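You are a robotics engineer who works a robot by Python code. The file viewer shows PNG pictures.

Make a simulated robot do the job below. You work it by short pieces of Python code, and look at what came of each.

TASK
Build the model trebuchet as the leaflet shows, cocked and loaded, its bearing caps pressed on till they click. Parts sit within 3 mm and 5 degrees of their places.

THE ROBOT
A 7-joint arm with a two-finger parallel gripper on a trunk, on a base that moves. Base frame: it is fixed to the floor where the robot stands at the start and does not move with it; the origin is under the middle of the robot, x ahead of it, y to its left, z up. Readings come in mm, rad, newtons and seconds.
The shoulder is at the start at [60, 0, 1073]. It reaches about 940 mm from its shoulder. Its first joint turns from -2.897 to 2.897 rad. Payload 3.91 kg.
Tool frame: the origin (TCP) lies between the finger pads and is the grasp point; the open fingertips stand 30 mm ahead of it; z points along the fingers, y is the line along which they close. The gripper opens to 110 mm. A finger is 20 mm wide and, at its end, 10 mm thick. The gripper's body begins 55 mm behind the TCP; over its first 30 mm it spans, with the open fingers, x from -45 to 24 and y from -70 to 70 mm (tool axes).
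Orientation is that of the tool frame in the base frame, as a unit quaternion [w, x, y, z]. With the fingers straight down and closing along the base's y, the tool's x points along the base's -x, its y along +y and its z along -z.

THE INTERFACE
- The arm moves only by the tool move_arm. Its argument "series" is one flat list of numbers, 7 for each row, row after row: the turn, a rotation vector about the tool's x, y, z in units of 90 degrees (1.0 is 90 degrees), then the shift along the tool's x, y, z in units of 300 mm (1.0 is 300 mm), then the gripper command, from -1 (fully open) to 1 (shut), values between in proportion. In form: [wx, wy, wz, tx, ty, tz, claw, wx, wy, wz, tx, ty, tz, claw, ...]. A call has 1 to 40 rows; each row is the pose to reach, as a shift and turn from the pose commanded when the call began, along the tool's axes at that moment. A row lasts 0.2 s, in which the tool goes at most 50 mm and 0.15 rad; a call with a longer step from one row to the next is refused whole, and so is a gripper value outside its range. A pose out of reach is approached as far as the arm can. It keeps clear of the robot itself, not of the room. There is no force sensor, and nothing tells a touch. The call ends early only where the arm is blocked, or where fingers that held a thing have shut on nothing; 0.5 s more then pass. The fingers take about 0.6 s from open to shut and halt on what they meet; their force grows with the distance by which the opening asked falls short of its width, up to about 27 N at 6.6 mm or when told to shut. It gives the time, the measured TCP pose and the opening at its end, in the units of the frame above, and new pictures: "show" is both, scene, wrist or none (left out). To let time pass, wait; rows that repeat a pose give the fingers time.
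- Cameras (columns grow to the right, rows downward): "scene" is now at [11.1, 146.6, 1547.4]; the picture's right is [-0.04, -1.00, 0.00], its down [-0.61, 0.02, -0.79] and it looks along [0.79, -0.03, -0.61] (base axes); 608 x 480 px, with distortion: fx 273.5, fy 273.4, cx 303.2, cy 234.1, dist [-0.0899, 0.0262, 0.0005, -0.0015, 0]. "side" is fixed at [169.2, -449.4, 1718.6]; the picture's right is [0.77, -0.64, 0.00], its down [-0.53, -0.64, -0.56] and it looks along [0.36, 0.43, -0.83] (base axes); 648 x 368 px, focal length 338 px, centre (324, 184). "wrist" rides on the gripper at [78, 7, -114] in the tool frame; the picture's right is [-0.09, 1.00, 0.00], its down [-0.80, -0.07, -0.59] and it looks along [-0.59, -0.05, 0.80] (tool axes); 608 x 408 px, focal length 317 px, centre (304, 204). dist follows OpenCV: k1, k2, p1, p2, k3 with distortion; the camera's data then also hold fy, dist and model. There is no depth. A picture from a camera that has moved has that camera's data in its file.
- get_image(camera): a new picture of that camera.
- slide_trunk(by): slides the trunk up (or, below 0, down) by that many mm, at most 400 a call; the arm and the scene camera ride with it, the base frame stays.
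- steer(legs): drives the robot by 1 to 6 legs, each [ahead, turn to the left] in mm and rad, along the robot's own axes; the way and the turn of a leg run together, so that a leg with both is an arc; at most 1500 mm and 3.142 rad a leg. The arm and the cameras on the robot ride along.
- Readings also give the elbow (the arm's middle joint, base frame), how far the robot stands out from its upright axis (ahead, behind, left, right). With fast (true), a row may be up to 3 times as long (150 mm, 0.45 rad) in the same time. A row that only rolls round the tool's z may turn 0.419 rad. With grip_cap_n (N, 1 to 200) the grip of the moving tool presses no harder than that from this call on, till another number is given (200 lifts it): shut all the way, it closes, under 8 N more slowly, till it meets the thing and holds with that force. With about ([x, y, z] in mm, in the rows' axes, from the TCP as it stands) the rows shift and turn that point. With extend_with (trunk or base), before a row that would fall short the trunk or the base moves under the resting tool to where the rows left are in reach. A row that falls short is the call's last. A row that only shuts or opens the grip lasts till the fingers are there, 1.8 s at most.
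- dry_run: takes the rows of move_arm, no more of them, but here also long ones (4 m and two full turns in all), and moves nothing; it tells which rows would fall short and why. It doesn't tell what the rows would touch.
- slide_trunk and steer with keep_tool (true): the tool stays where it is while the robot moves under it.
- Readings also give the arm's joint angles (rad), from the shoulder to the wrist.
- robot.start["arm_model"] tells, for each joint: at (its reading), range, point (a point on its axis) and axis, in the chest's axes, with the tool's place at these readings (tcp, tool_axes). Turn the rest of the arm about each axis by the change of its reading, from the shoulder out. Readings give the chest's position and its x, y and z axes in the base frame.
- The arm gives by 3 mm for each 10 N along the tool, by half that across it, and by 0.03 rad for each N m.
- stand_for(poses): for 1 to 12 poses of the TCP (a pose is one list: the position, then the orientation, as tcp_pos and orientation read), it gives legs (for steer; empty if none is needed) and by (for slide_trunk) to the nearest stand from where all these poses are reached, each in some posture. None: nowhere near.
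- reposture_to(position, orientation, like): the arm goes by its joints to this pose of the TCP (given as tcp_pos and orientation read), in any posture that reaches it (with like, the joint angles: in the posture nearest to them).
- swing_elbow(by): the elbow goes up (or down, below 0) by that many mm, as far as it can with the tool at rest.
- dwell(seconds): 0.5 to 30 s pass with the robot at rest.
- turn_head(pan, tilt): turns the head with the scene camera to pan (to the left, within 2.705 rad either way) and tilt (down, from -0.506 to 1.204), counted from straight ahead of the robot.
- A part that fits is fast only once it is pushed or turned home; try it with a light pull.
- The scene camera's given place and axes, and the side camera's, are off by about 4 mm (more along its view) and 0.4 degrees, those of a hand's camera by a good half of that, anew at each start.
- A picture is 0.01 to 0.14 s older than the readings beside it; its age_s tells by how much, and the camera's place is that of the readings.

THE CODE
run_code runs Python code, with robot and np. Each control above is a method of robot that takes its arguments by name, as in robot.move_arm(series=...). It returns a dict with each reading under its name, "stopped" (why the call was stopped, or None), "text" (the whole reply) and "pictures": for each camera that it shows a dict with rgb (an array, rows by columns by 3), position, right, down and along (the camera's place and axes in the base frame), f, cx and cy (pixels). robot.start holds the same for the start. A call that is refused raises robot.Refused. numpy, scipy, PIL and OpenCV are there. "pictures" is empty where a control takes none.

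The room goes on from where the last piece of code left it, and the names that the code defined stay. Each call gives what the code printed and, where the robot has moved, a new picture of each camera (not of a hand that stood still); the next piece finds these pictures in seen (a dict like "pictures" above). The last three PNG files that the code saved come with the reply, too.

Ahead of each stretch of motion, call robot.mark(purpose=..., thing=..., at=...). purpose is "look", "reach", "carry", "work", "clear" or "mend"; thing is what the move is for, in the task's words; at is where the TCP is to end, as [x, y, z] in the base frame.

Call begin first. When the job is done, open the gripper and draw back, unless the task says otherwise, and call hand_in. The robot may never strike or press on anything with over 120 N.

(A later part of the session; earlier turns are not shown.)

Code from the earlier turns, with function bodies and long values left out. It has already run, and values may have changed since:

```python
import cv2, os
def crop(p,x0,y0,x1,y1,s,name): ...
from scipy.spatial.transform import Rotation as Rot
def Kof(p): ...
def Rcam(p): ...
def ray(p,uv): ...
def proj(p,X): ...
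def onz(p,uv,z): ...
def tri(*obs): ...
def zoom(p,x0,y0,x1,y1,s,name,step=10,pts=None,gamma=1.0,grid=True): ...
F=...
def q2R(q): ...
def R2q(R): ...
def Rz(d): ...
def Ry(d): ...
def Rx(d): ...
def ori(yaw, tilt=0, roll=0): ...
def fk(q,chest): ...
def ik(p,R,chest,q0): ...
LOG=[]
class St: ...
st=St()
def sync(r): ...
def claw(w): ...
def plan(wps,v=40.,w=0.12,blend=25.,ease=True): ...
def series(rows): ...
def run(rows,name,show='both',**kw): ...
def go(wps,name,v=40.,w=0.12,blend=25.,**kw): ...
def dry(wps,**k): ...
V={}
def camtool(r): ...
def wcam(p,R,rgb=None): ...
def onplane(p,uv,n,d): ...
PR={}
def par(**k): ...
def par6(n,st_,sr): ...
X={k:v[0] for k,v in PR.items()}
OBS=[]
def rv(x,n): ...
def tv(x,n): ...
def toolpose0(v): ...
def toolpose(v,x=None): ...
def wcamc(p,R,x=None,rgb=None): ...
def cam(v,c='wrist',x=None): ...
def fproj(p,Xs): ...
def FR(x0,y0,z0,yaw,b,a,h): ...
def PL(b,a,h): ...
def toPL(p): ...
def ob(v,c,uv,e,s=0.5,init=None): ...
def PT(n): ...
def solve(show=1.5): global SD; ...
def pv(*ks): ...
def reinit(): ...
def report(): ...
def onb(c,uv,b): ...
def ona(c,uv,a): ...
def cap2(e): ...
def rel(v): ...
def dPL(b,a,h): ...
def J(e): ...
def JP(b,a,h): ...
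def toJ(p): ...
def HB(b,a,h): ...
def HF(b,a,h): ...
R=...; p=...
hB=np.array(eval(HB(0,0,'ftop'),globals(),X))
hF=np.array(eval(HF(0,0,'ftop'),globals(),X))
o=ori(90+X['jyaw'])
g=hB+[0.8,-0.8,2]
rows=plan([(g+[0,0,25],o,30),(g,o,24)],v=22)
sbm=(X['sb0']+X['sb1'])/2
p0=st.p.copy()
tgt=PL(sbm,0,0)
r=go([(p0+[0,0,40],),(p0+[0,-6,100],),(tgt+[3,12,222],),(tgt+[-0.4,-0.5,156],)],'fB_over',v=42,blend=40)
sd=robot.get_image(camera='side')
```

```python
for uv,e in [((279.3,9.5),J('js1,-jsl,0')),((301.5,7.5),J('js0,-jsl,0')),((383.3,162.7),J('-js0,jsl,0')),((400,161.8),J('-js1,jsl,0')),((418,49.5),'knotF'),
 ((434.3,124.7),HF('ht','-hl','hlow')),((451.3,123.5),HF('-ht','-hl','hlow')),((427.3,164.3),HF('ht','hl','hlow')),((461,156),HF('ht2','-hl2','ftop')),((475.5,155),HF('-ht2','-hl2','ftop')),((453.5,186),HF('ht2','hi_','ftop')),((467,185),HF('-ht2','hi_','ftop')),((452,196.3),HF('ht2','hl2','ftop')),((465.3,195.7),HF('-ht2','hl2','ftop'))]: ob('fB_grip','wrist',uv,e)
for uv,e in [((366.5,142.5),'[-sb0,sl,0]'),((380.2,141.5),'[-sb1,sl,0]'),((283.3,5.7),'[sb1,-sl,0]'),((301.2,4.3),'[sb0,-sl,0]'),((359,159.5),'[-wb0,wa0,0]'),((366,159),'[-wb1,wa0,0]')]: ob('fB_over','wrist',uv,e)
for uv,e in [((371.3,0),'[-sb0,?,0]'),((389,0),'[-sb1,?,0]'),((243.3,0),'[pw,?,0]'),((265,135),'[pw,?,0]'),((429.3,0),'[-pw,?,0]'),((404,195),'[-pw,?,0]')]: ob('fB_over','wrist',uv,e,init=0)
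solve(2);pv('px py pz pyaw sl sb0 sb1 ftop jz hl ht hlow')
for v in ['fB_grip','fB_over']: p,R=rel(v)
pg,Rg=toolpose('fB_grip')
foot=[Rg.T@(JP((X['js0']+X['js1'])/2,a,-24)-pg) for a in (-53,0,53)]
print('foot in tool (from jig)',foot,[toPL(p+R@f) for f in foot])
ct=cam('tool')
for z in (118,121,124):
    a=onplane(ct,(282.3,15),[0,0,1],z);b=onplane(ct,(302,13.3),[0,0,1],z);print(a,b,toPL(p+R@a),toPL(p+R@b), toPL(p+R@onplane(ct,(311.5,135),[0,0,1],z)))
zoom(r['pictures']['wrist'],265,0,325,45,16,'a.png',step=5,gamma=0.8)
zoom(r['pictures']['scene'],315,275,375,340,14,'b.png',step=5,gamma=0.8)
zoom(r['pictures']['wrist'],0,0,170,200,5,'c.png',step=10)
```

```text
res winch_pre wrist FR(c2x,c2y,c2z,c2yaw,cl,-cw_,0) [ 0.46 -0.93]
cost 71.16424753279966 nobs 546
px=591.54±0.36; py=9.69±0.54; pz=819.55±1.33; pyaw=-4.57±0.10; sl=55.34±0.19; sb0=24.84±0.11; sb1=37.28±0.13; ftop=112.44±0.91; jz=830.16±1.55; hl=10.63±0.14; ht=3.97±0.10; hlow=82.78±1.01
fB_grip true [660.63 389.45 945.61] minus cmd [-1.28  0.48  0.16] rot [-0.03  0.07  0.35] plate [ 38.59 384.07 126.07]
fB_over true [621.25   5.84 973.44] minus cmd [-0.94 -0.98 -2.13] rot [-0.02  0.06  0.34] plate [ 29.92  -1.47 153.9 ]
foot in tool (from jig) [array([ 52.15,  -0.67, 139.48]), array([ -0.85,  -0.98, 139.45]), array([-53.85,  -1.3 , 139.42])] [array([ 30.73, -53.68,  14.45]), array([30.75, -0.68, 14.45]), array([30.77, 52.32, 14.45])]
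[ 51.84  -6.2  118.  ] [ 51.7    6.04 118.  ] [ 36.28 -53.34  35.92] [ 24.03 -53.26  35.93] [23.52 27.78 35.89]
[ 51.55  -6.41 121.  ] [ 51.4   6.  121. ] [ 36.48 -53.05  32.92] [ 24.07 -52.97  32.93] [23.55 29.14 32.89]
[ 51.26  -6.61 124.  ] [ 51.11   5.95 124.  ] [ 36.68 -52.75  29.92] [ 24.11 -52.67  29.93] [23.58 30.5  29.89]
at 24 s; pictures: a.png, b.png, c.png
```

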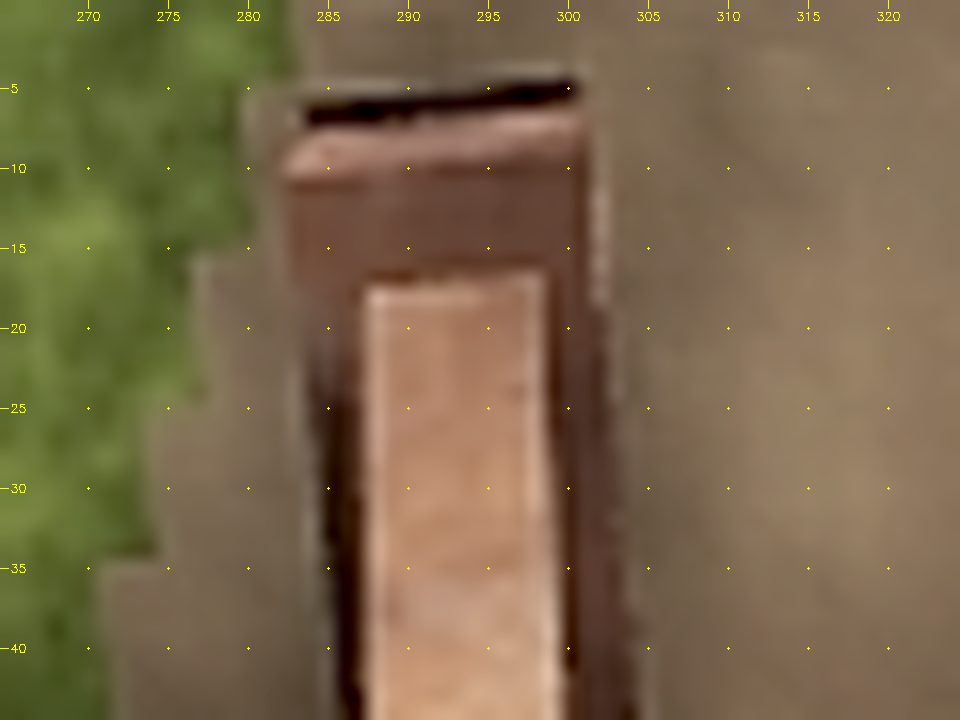

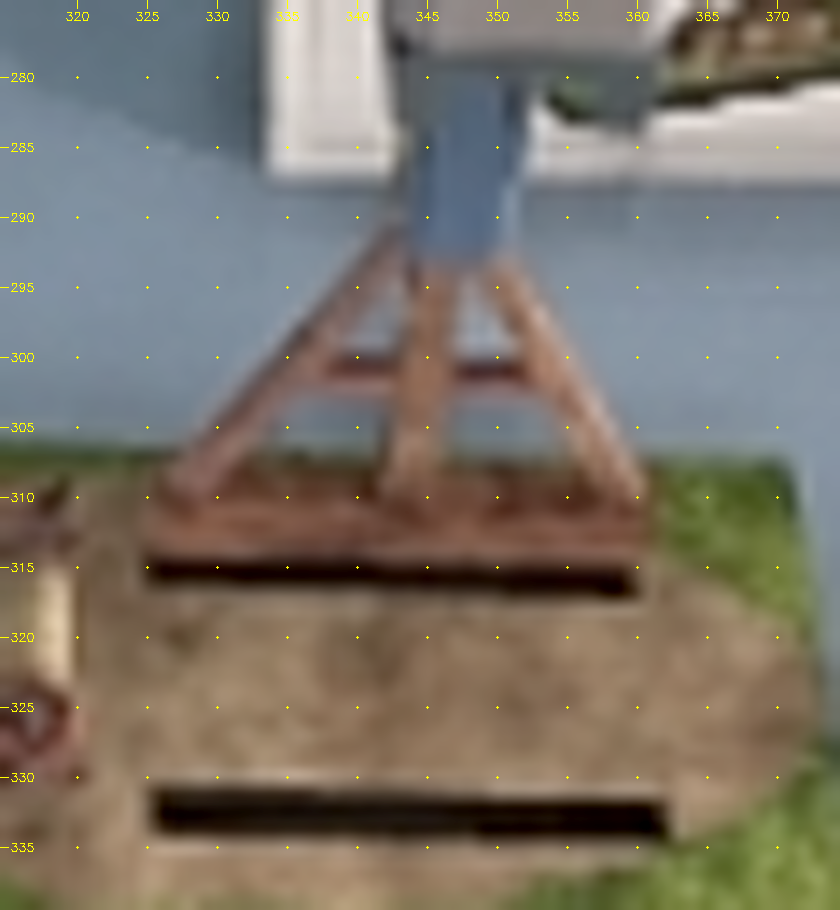

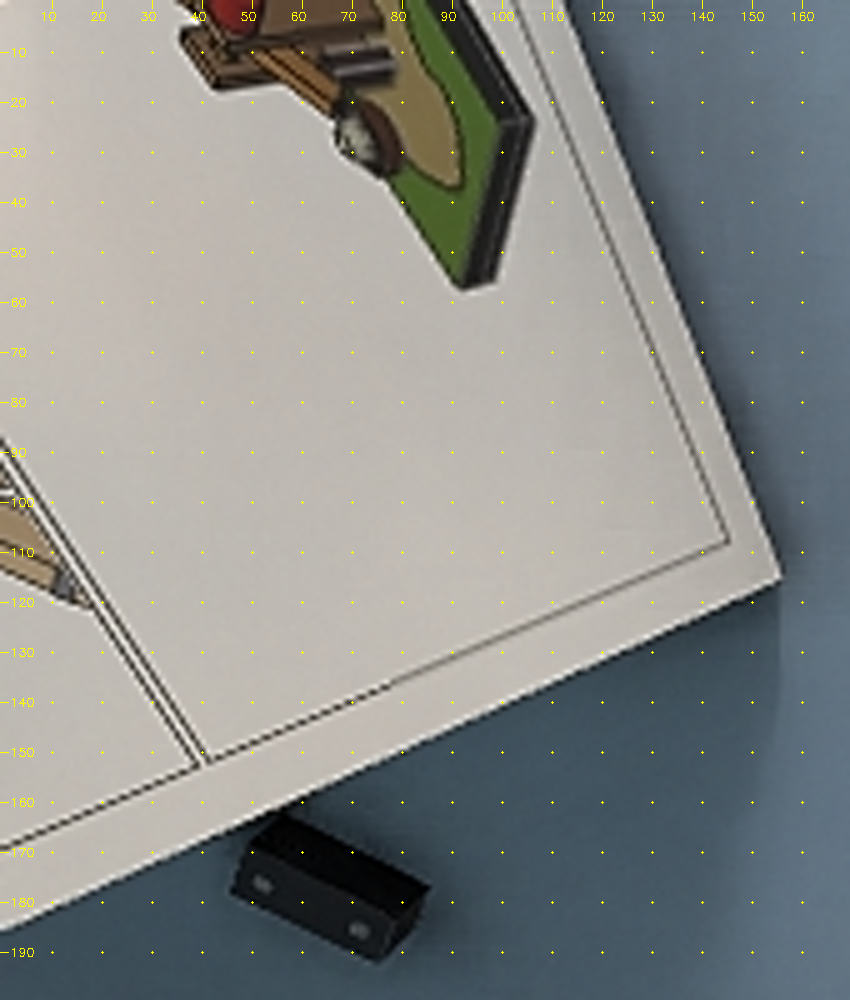

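```python
def snap(name):
    r=robot.get_image(camera='wrist');
    for k in ('tcp_pos','orientation'):
        if k not in r: r[k]=st.r[k]
    r['cmd']=(st.p.copy(),st.R.copy());V[name]=r;return r
def gray(p): return cv2.cvtColor(np.asarray(p['rgb']),cv2.COLOR_RGB2GRAY)
def flow(a,b,pts,win=21):
    A=gray(a).astype(float);B=gray(b).astype(float);B=np.clip(B*A.mean()/B.mean(),0,255).astype(np.uint8)
    q,s,e=cv2.calcOpticalFlowPyrLK(gray(a),B,np.float32(pts).reshape(-1,1,2),None,winSize=(win,win),maxLevel=1);return q.reshape(-1,2)-np.array(pts)
r2=snap('fB_over2');print(r2['text'])
print(flow(V['fB_over']['pictures']['wrist'],r2['pictures']['wrist'],[(373,140),(400,60),(262,60),(150,112),(90,50),(375,175),(296,150)]))
print(r2['pictures']['wrist']['position'],V['fB_over']['pictures']['wrist']['position'])
for n,r in LOG:
    pf,Rf,_=fk(r['joint angles'],np.array(r['chest position']))
    s=''
    if f'v{n}_t0' in X: s=(toolpose(n)[0]-r['cmd'][0],toolpose(n)[0]-pf)
    print(n,'fk-cmd',pf-r['cmd'][0],np.degrees(Rot.from_matrix(Rf@r['cmd'][1].T).as_rotvec()),s)
```

```text
taken
[[-0.    0.01]
 [-0.05  0.02]
 [ 0.01  0.02]
 [-0.   -0.  ]
 [-0.01  0.01]
 [-0.   -0.  ]
 [ 0.   -0.02]]
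[ 607.9  -70.9 1088.1] [ 607.9  -70.9 1088.1]
leaf fk-cmd [-2.27 -2.11  0.51] [ 0.05  0.17 -0.12] 
base1 fk-cmd [-1.91 -0.06  0.8 ] [-0.09  0.04 -0.18] (array([-0.11,  0.45,  1.28]), array([1.8 , 0.5 , 0.48]))
winch_pre fk-cmd [-0.57 -0.61 -0.56] [ 0.25  0.07 -0.2 ] (array([ 1.09,  0.88, -0.51]), array([1.66, 1.49, 0.05]))
winch_grip fk-cmd [-0.45 -0.44  0.82] [0.18 0.   0.1 ] (array([ 0.83,  0.38, -0.19]), array([ 1.28,  0.82, -1.01]))
winch_over fk-cmd [-1.54  1.07 -0.92] [ 0.18  0.05 -0.25] (array([ 0.21,  1.91, -1.15]), array([ 1.75,  0.84, -0.24]))
winch_in fk-cmd [-0.43 -0.79  0.92] [ 0.25 -0.09 -0.2 ] (array([0.38, 0.56, 0.34]), array([ 0.81,  1.35, -0.58]))
winch_rel fk-cmd [-0.63 -0.94  0.47] [ 0.23 -0.04 -0.2 ] 
jig1 fk-cmd [-0.06 -0.21  0.11] [-0.22 -0.    0.01] (array([0.52, 0.61, 0.17]), array([0.58, 0.83, 0.05]))
fB_pre fk-cmd [-0.81 -0.33  1.3 ] [-0.22  0.25  0.01] (array([-1.26,  1.13,  0.38]), array([-0.45,  1.46, -0.92]))
fB_grip fk-cmd [-0.85 -1.17  0.88] [-0.05  0.03  0.1 ] (array([-1.28,  0.48,  0.16]), array([-0.43,  1.65, -0.72]))
fB_over fk-cmd [-2.91 -1.95 -1.98] [-0.01  0.15  0.1 ] (array([-0.94, -0.98, -2.13]), array([ 1.97,  0.96, -0.15]))
at 24 s; pictures: none, as the robot has not moved
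```

```python
p0=st.p.copy()
robot.mark(purpose='carry',thing='side frame',at=list(PL(sbm,0,126)))
r=go([(p0+dPL(.6,.3,-12.5),Rz(-0.25)@st.R)],'fB_low',v=6)
def fkrel(v,ref):
    ch=np.array([98.7,0,1074.])
    a,A,_=fk(V[v]['joint angles'],ch);b,B,_=fk(V[ref]['joint angles'],ch);p,R=toolpose(ref)
    return p+a-b,A@B.T@R
p,R=fkrel('fB_low','fB_over')
for a in (54.3,-55.6): print(toPL(p+R@[a,-0.15,139.5]))
p,R=toolpose0('fB_low')
for a in (54.3,-55.6): print(toPL(p+R@[a,-0.15,139.5]))
zoom(r['pictures']['wrist'],265,0,325,45,16,'a.png',step=5,gamma=0.8)
zoom(r['pictures']['wrist'],220,0,460,200,5,'b.png',step=10,gamma=0.8)
zoom(r['pictures']['scene'],315,275,375,340,14,'c.png',step=5,gamma=0.8)
```

```text
fB_low n 4 t 25.0 tcp [621.2   6.3 961.6] err [-1.61 -0.77 -1.47] deg [-0.16  0.01  0.07] w 7.7 stopped None q [-0.13  0.45 -0.14  1.95  0.09  0.74 -1.55] chest [  98.8    0.1 1074. ]
[ 31.35 -55.2    3.03]
[31.59 54.7   2.88]
[ 29.67 -55.62   3.04]
[29.97 54.28  2.76]
at 25 s; pictures: scene, wrist, side, a.png, b.png, c.png
```

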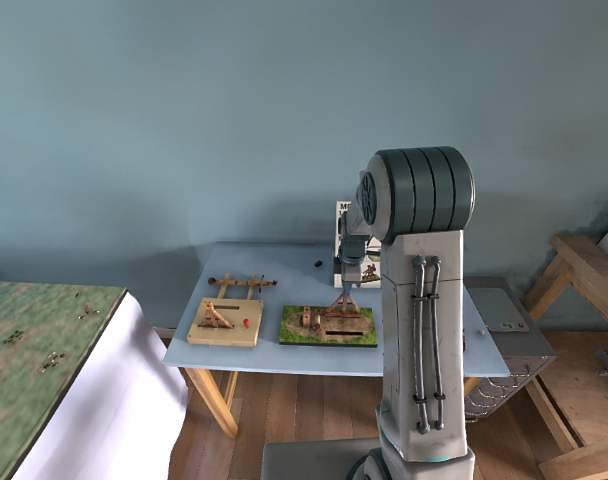

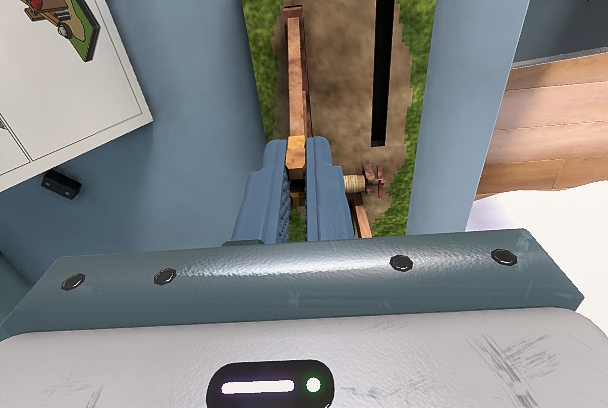

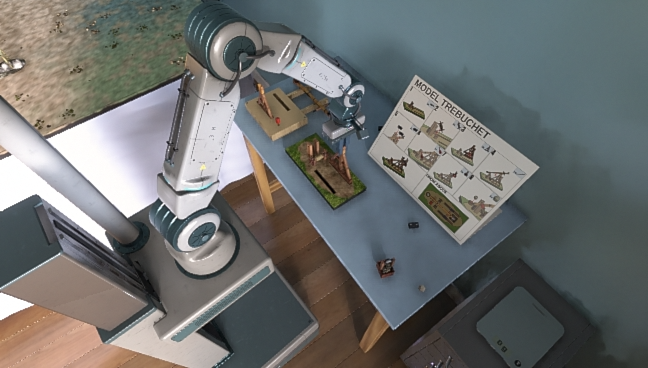

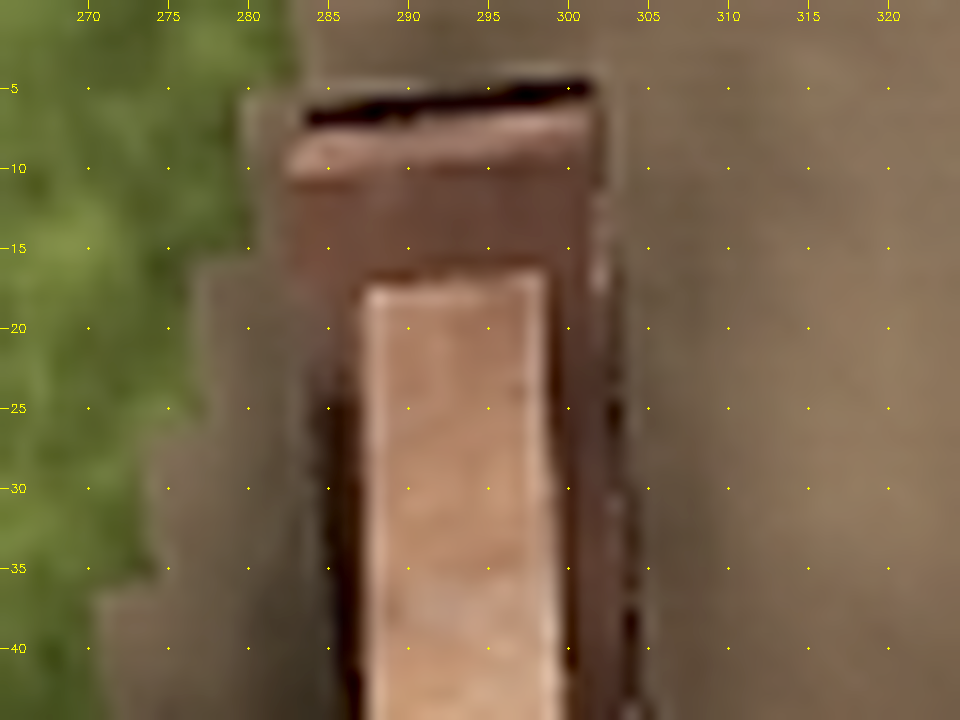

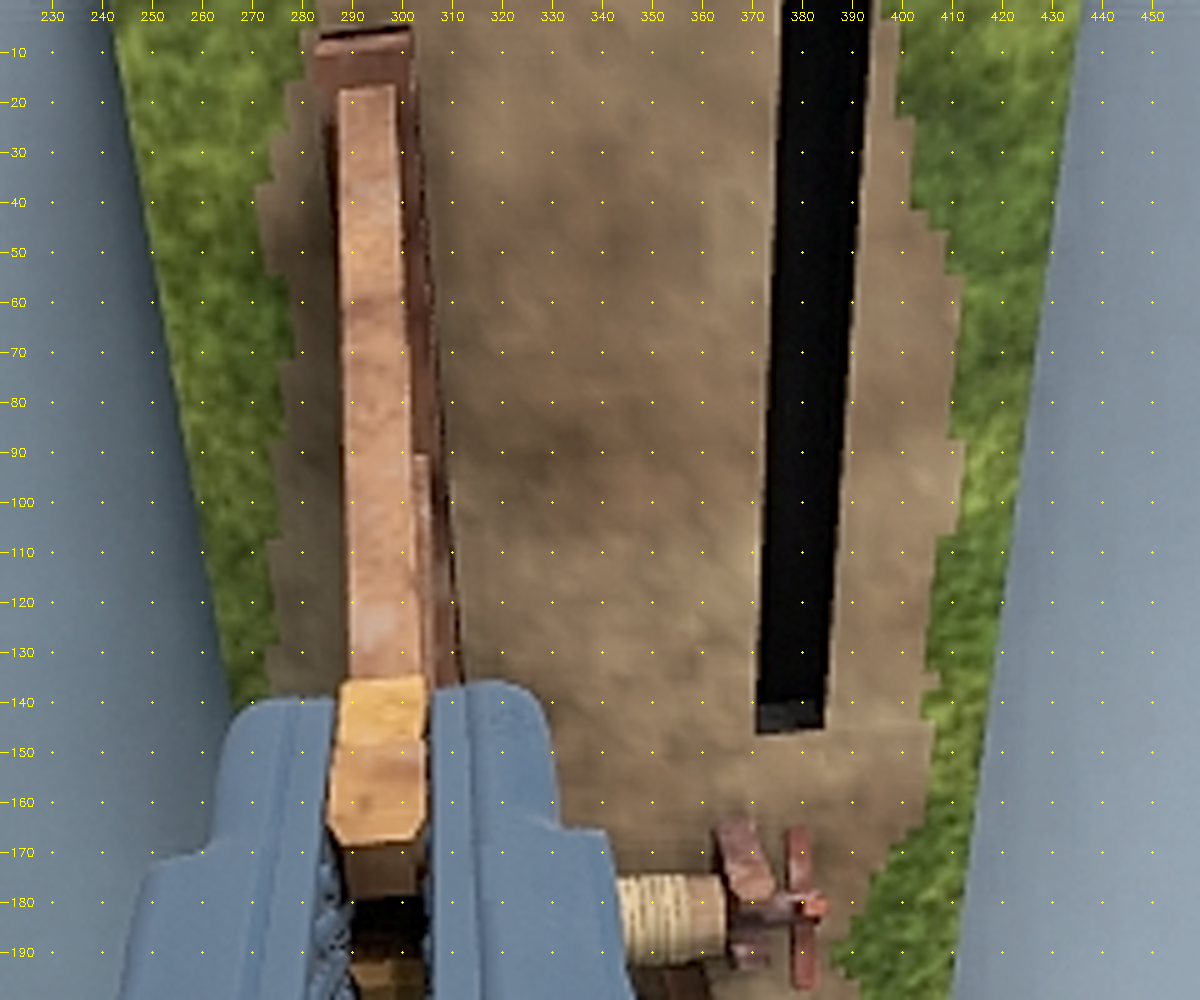

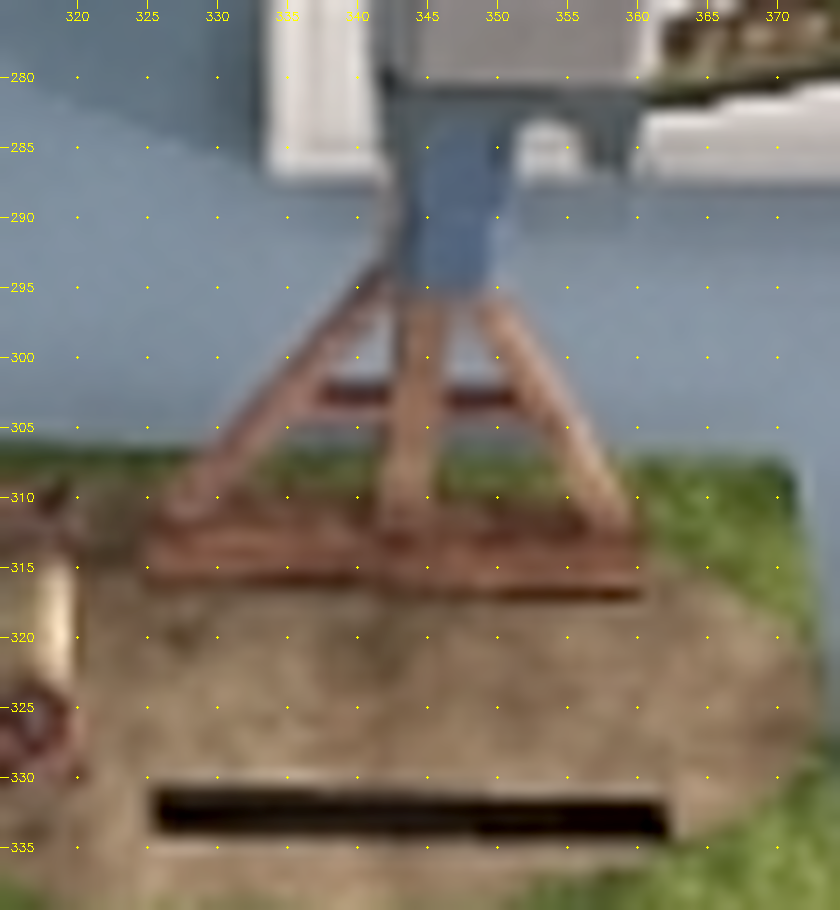

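```python
c=cam('winch_in');print('slot floor',ona(c,(223,97),X['sl']))
for uv,e in [((370.7,146.5),'[-sb0,sl,0]'),((384.6,145.4),'[-sb1,sl,0]'),((283.3,5.9),'[sb1,-sl,0]'),((301.8,4.3),'[sb0,-sl,0]')]: ob('fB_low','wrist',uv,e)
for uv,e in [((375.5,0),'[-sb0,?,0]'),((393.8,0),'[-sb1,?,0]'),((241.7,0),'[pw,?,0]'),((436,0),'[-pw,?,0]'),((410,195),'[-pw,?,0]')]: ob('fB_low','wrist',uv,e,init=0)
solve(2.5);p,R=rel('fB_low')
for a in (54.3,-55.6): print(toPL(p+R@[a,-0.15,139.5]))
p0=st.p.copy()
robot.mark(purpose='work',thing='side frame',at=list(p0+[0,0,-19]))
r=go([(p0+[0,0,-19.5],)],'fB_in',v=4)
p,R=fkrel('fB_in','fB_low');print(toPL(p),toPL(st.p))
zoom(r['pictures']['wrist'],220,0,460,200,5,'b.png',step=10,gamma=0.8)
zoom(r['pictures']['scene'],315,275,375,340,14,'c.png',step=5,gamma=0.8)
```

```text
slot floor [ 37.36  55.34 -11.58]
cost 74.42713773510647 nobs 564
fB_low true [622.34   6.75 962.31] minus cmd [-0.47 -0.32 -0.76] rot [-0.11  0.07  0.1 ] plate [ 31.07  -0.34 142.74]
[ 30.91 -54.93   3.35]
[31.25 54.97  3.12]
fB_in n 7 t 26.4 tcp [621.8   6.3 947.6] err [-1.01 -0.77  4.03] deg [-0.08 -0.08  0.07] w 7.7 stopped None q [-0.12  0.48 -0.13  1.96  0.09  0.71 -1.55] chest [  99.5   -0.5 1074. ]
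[ 31.32   0.29 128.28] [ 31.51   0.02 124.  ]
at 26 s; pictures: scene, wrist, side, b.png, c.png
```

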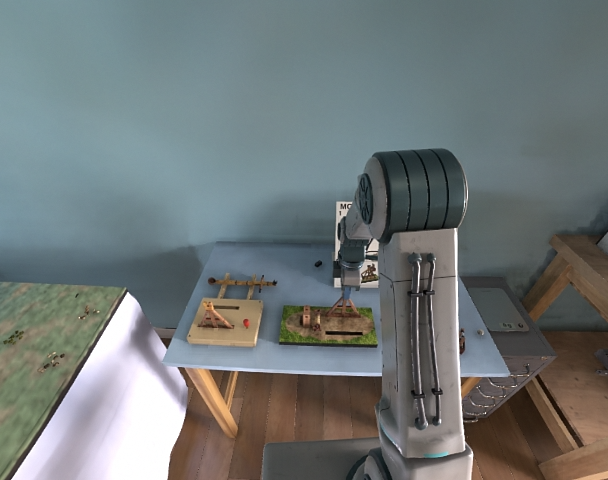

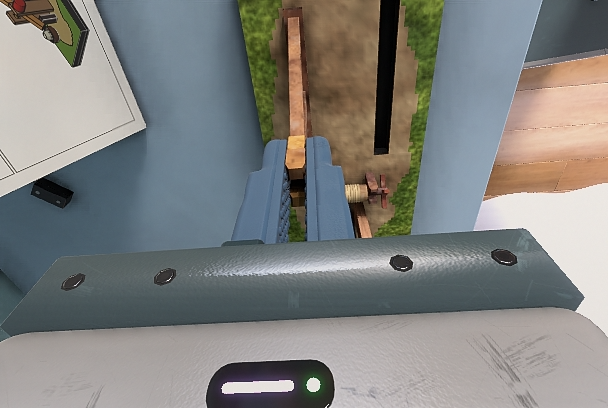

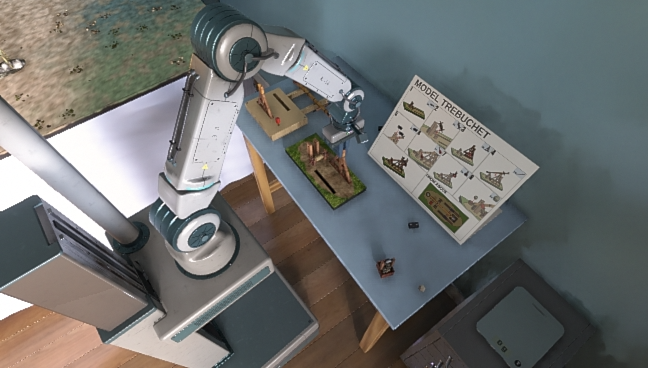

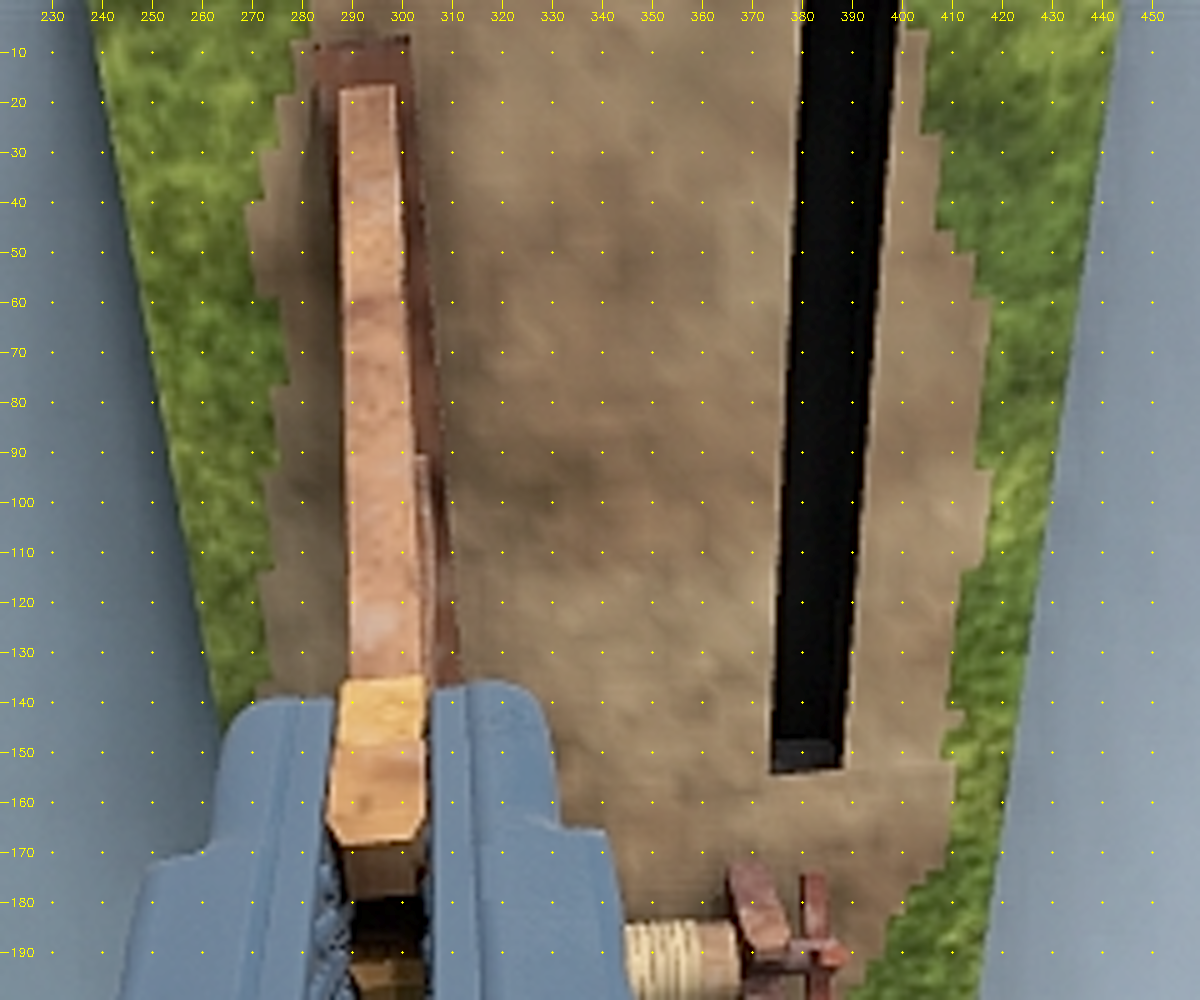

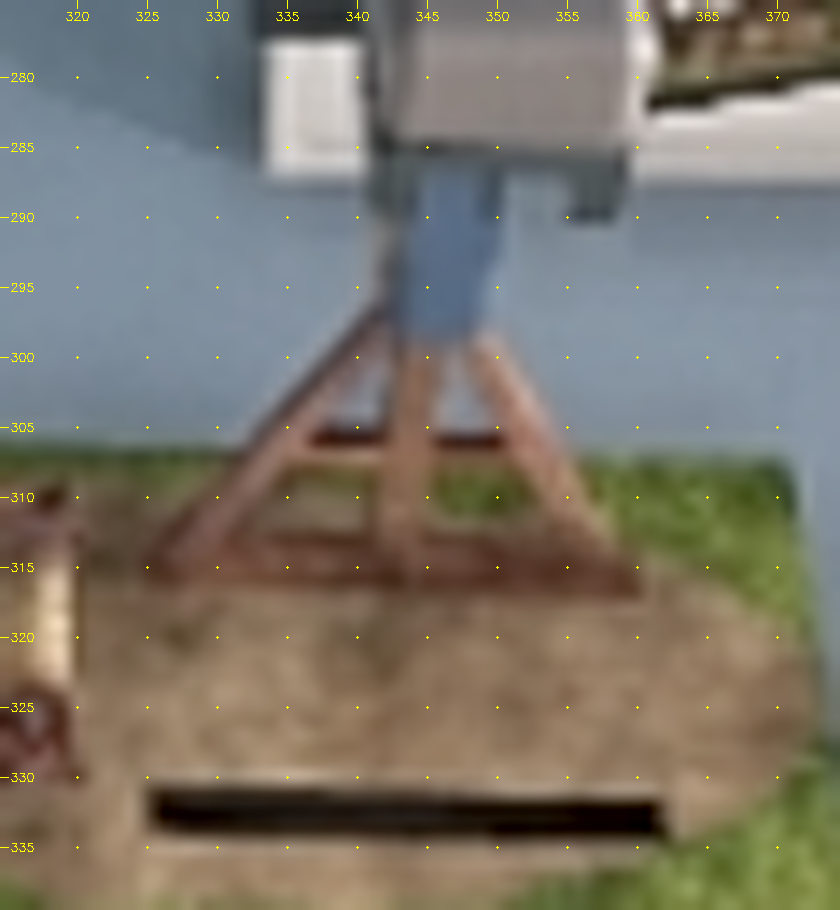

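```python
p0=st.p.copy()
robot.mark(purpose='work',thing='side frame',at=list(p0+[0,0,4]))
r=go([(p0+[0,0,-3.5],)],'fB_press',v=3,show='wrist')
p,R=fkrel('fB_press','fB_low');print(toPL(p),toPL(st.p))
pts=[(381,152),(410,60),(262,60),(140,122),(76,60),(380,190),(296,165),(292,17)]
print(flow(V['fB_in']['pictures']['wrist'],r['pictures']['wrist'],pts).T)
r=go([(p0+[0,0,6.3],)],'fB_pull',v=6,show='wrist')
p,R=fkrel('fB_pull','fB_low');print(toPL(p),toPL(st.p))
print(flow(V['fB_in']['pictures']['wrist'],r['pictures']['wrist'],pts).T)
```

```text
fB_press n 3 t 27.1 tcp [623.5   7.6 947.5] err [0.69 0.53 7.43] deg [-0.08  0.08  0.07] w 7.7 stopped None q [-0.12  0.48 -0.13  1.96  0.09  0.71 -1.55] chest [  99.1   -0.5 1074. ]
[ 33.28  -0.4  127.77] [ 31.51   0.02 120.5 ]
[[ 0.99  1.17  1.19  0.83  0.92  1.06 -0.07  0.96]
 [-0.08 -0.1  -0.12  0.   -0.05 -0.12  0.04 -0.06]]
fB_pull n 4 t 28.2 tcp [622.9   7.5 948.8] err [ 0.09  0.43 -1.07] deg [-0.16  0.01  0.07] w 7.7 stopped None q [-0.12  0.47 -0.13  1.96  0.09  0.72 -1.55] chest [ 100.    -0.  1074.2]
[ 31.15   0.05 130.18] [ 31.51   0.02 130.3 ]
[[ 0.01 -0.39  0.74  1.16  1.91 -0.02 -0.02  0.4 ]
 [-0.96 -0.51 -0.62 -0.89 -0.77 -1.25  0.07  0.01]]
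at 28 s; pictures: scene, wrist, side
```

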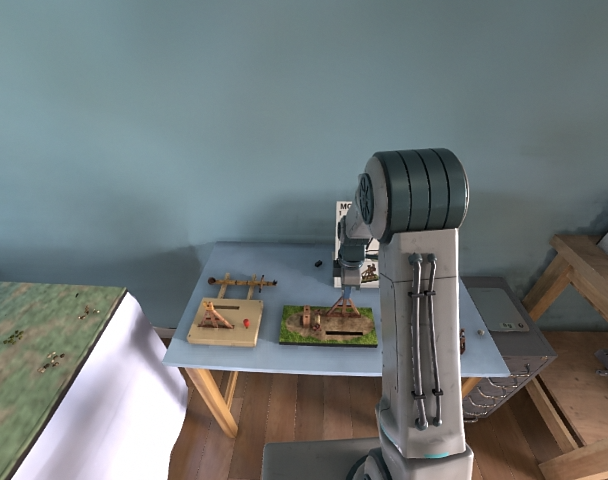

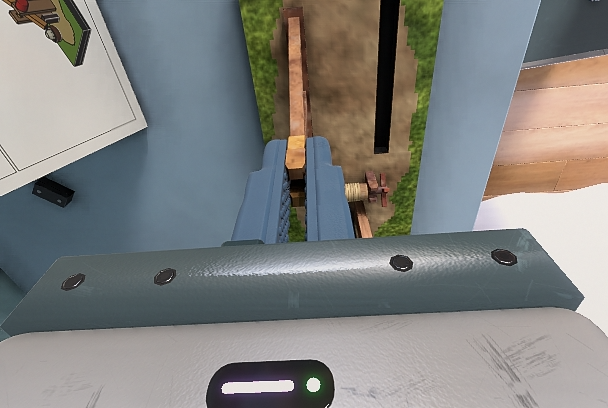

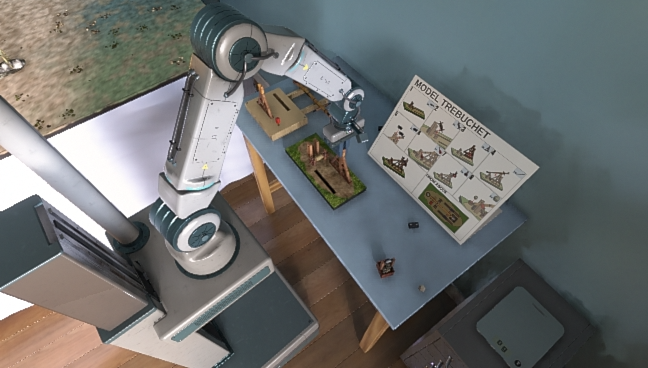

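```python
p0=st.p.copy()
robot.mark(purpose='work',thing='side frame',at=list(p0+[0,0,-3]))
rows=plan([(p0+[-.3,0,-3.2],)],v=4)
rows.append((rows[-1][0],rows[-1][1],26))
r=run(rows,'fB_rel',show='wrist')
hF=np.array(eval(HF(0,0,'ftop'),globals(),X));print(hF)
g=np.array([hF[0]+0.8,hF[1]-0.5,945.5]);o=ori(90+X['jyaw']-0.25)
robot.mark(purpose='reach',thing='second side frame',at=list(g))
p0=st.p.copy()
rows=plan([(p0+[0,0,62],None,28),(g+[0,0,62],o,28),(g,o,24)],v=42,blend=28)
r=run(rows,'fF_pre',show='wrist')
zoom(V['fB_rel']['pictures']['wrist'],220,0,420,240,4,'a.png',step=10,gamma=0.8)
zoom(r['pictures']['wrist'],160,0,400,240,5,'b.png',step=10,gamma=0.8)
```

```text
fB_rel n 4 t 29.3 tcp [621.2   6.9 946.8] err [-1.31 -0.17  0.13] deg [-0.01 -0.16  0.07] w 25.6 stopped None q [-0.12  0.48 -0.13  1.97  0.09  0.7  -1.55] chest [ 100.    -0.1 1074.3]
[591.65 395.69 942.67]
fF_pre n 14 t 32.6 tcp [591.1 394.3 946.7] err [-1.35 -0.89  1.2 ] deg [ 0.16 -0.01  0.06] w 24.5 stopped None q [-0.76  0.73 -0.04  1.48  0.04  0.93 -0.78] chest [  99.9   -0.  1073.7]
at 33 s; pictures: scene, wrist, side, a.png, b.png
```

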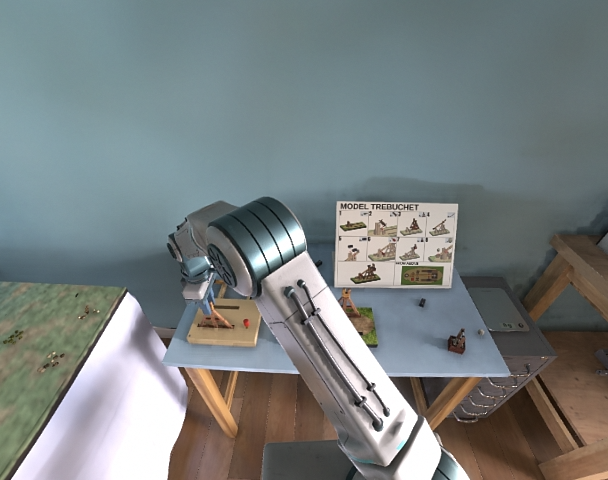

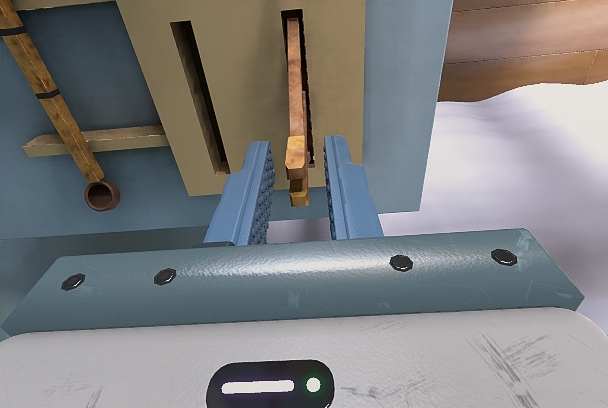

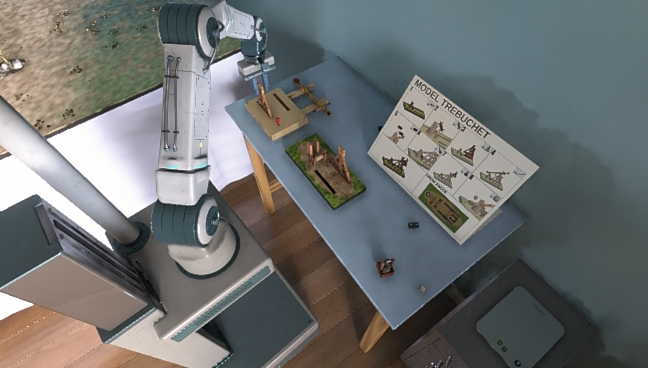

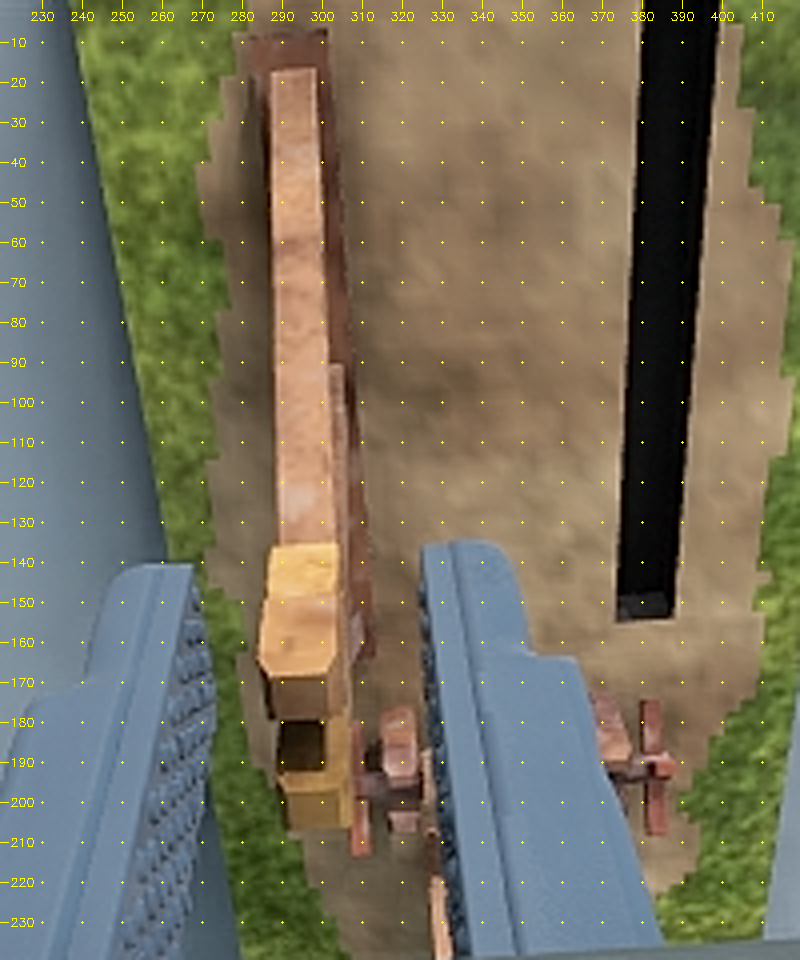

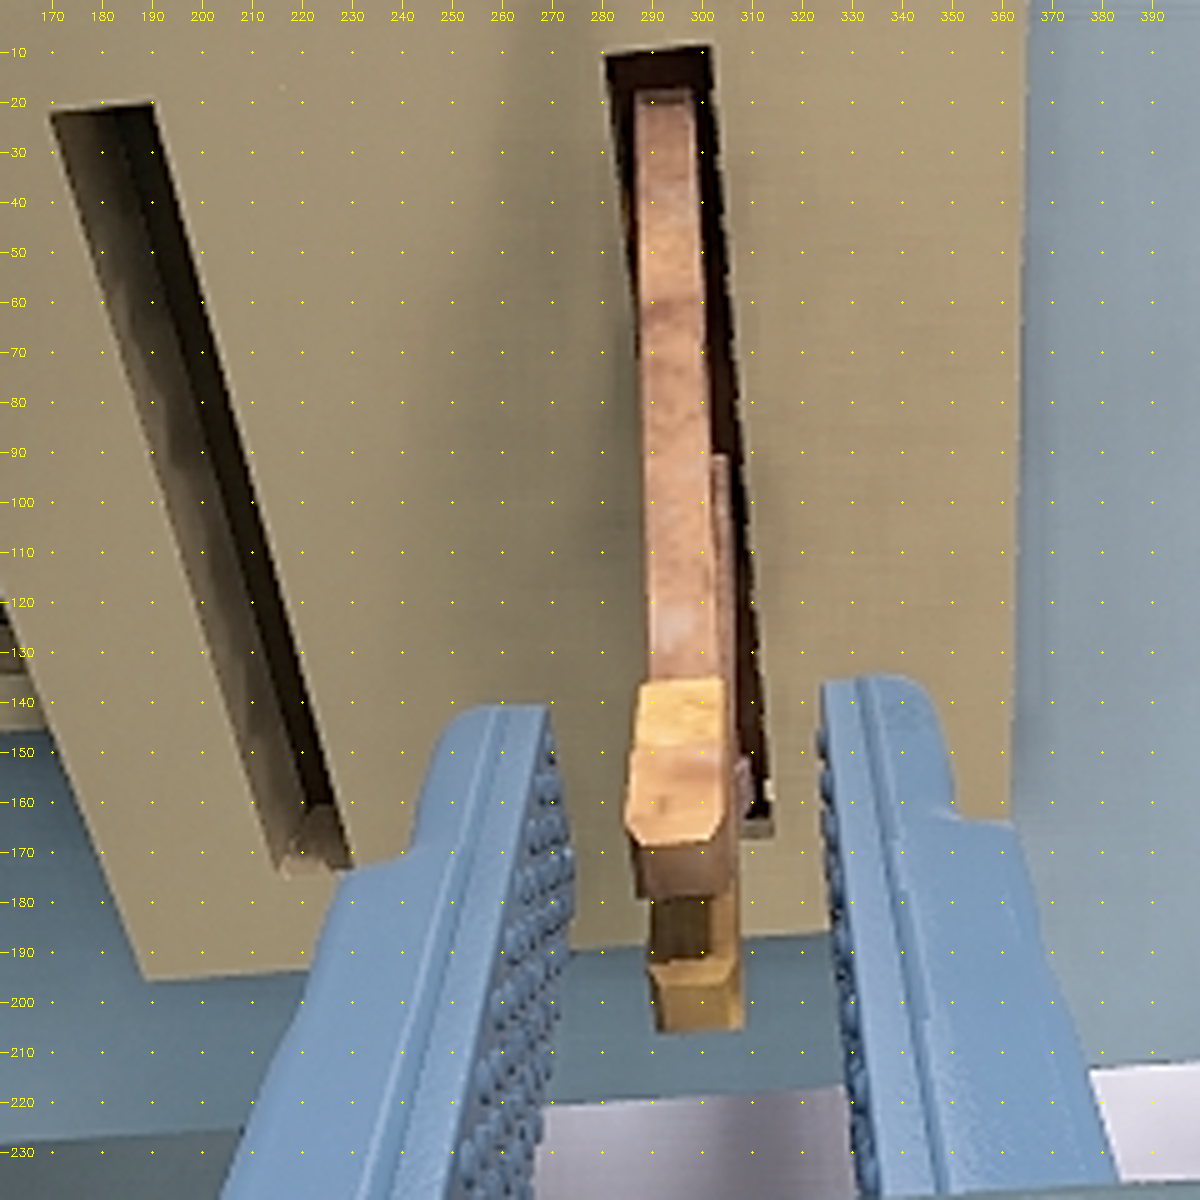

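```python
def chain(*parts):
    """parts: (wps,kwargs) or ('grip',w); one flowing call"""
    keep=(st.p,st.R,st.w);rows=[]
    for a in parts:
        if a[0]=='grip': rows.append((st.p,st.R,a[1]))
        else: rows+=plan(a[0],**(a[1] if len(a)>1 else {}))
        st.p,st.R,st.w=rows[-1]
    st.p,st.R,st.w=keep;return rows
r=run([(st.p,st.R,0)],'fF_grip',show='wrist')
p0=st.p.copy();tgt=PL(-sbm+0.3,-0.2,0)
robot.mark(purpose='carry',thing='second side frame',at=list(tgt+[0,0,128]))
r=run(chain(([(p0+[0,0,40],),(p0+[0,-6,104],),(tgt+[1,12,224],),(tgt+[0,0,158],)],dict(v=42,blend=40)),([(tgt+[0,0,145],)],dict(v=7))),'fF_low')
zoom(r['pictures']['wrist'],265,0,325,45,16,'a.png',step=5,gamma=0.8)
zoom(r['pictures']['wrist'],130,0,380,240,5,'b.png',step=10,gamma=0.8)
zoom(r['pictures']['scene'],315,285,375,350,14,'c.png',step=5,gamma=0.8)
```

```text
fF_grip n 1 t 33.1 tcp [591.1 394.4 946.3] err [-1.35 -0.79  0.8 ] deg [ 0.08 -0.08  0.06] w 7.6 stopped None q [-0.76  0.73 -0.04  1.48  0.04  0.93 -0.78] chest [ 100.     0.1 1073.7]
fF_low n 19 t 37.2 tcp [559.2  12.  964.3] err [-1.49  0.18 -0.27] deg [ 0.16 -0.01  0.06] w 7.6 stopped None q [-0.21  0.33 -0.22  2.16  0.12  0.66 -1.57] chest [ 100.    -0.1 1074. ]
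at 37 s; pictures: scene, wrist, side, a.png, b.png, c.png
```

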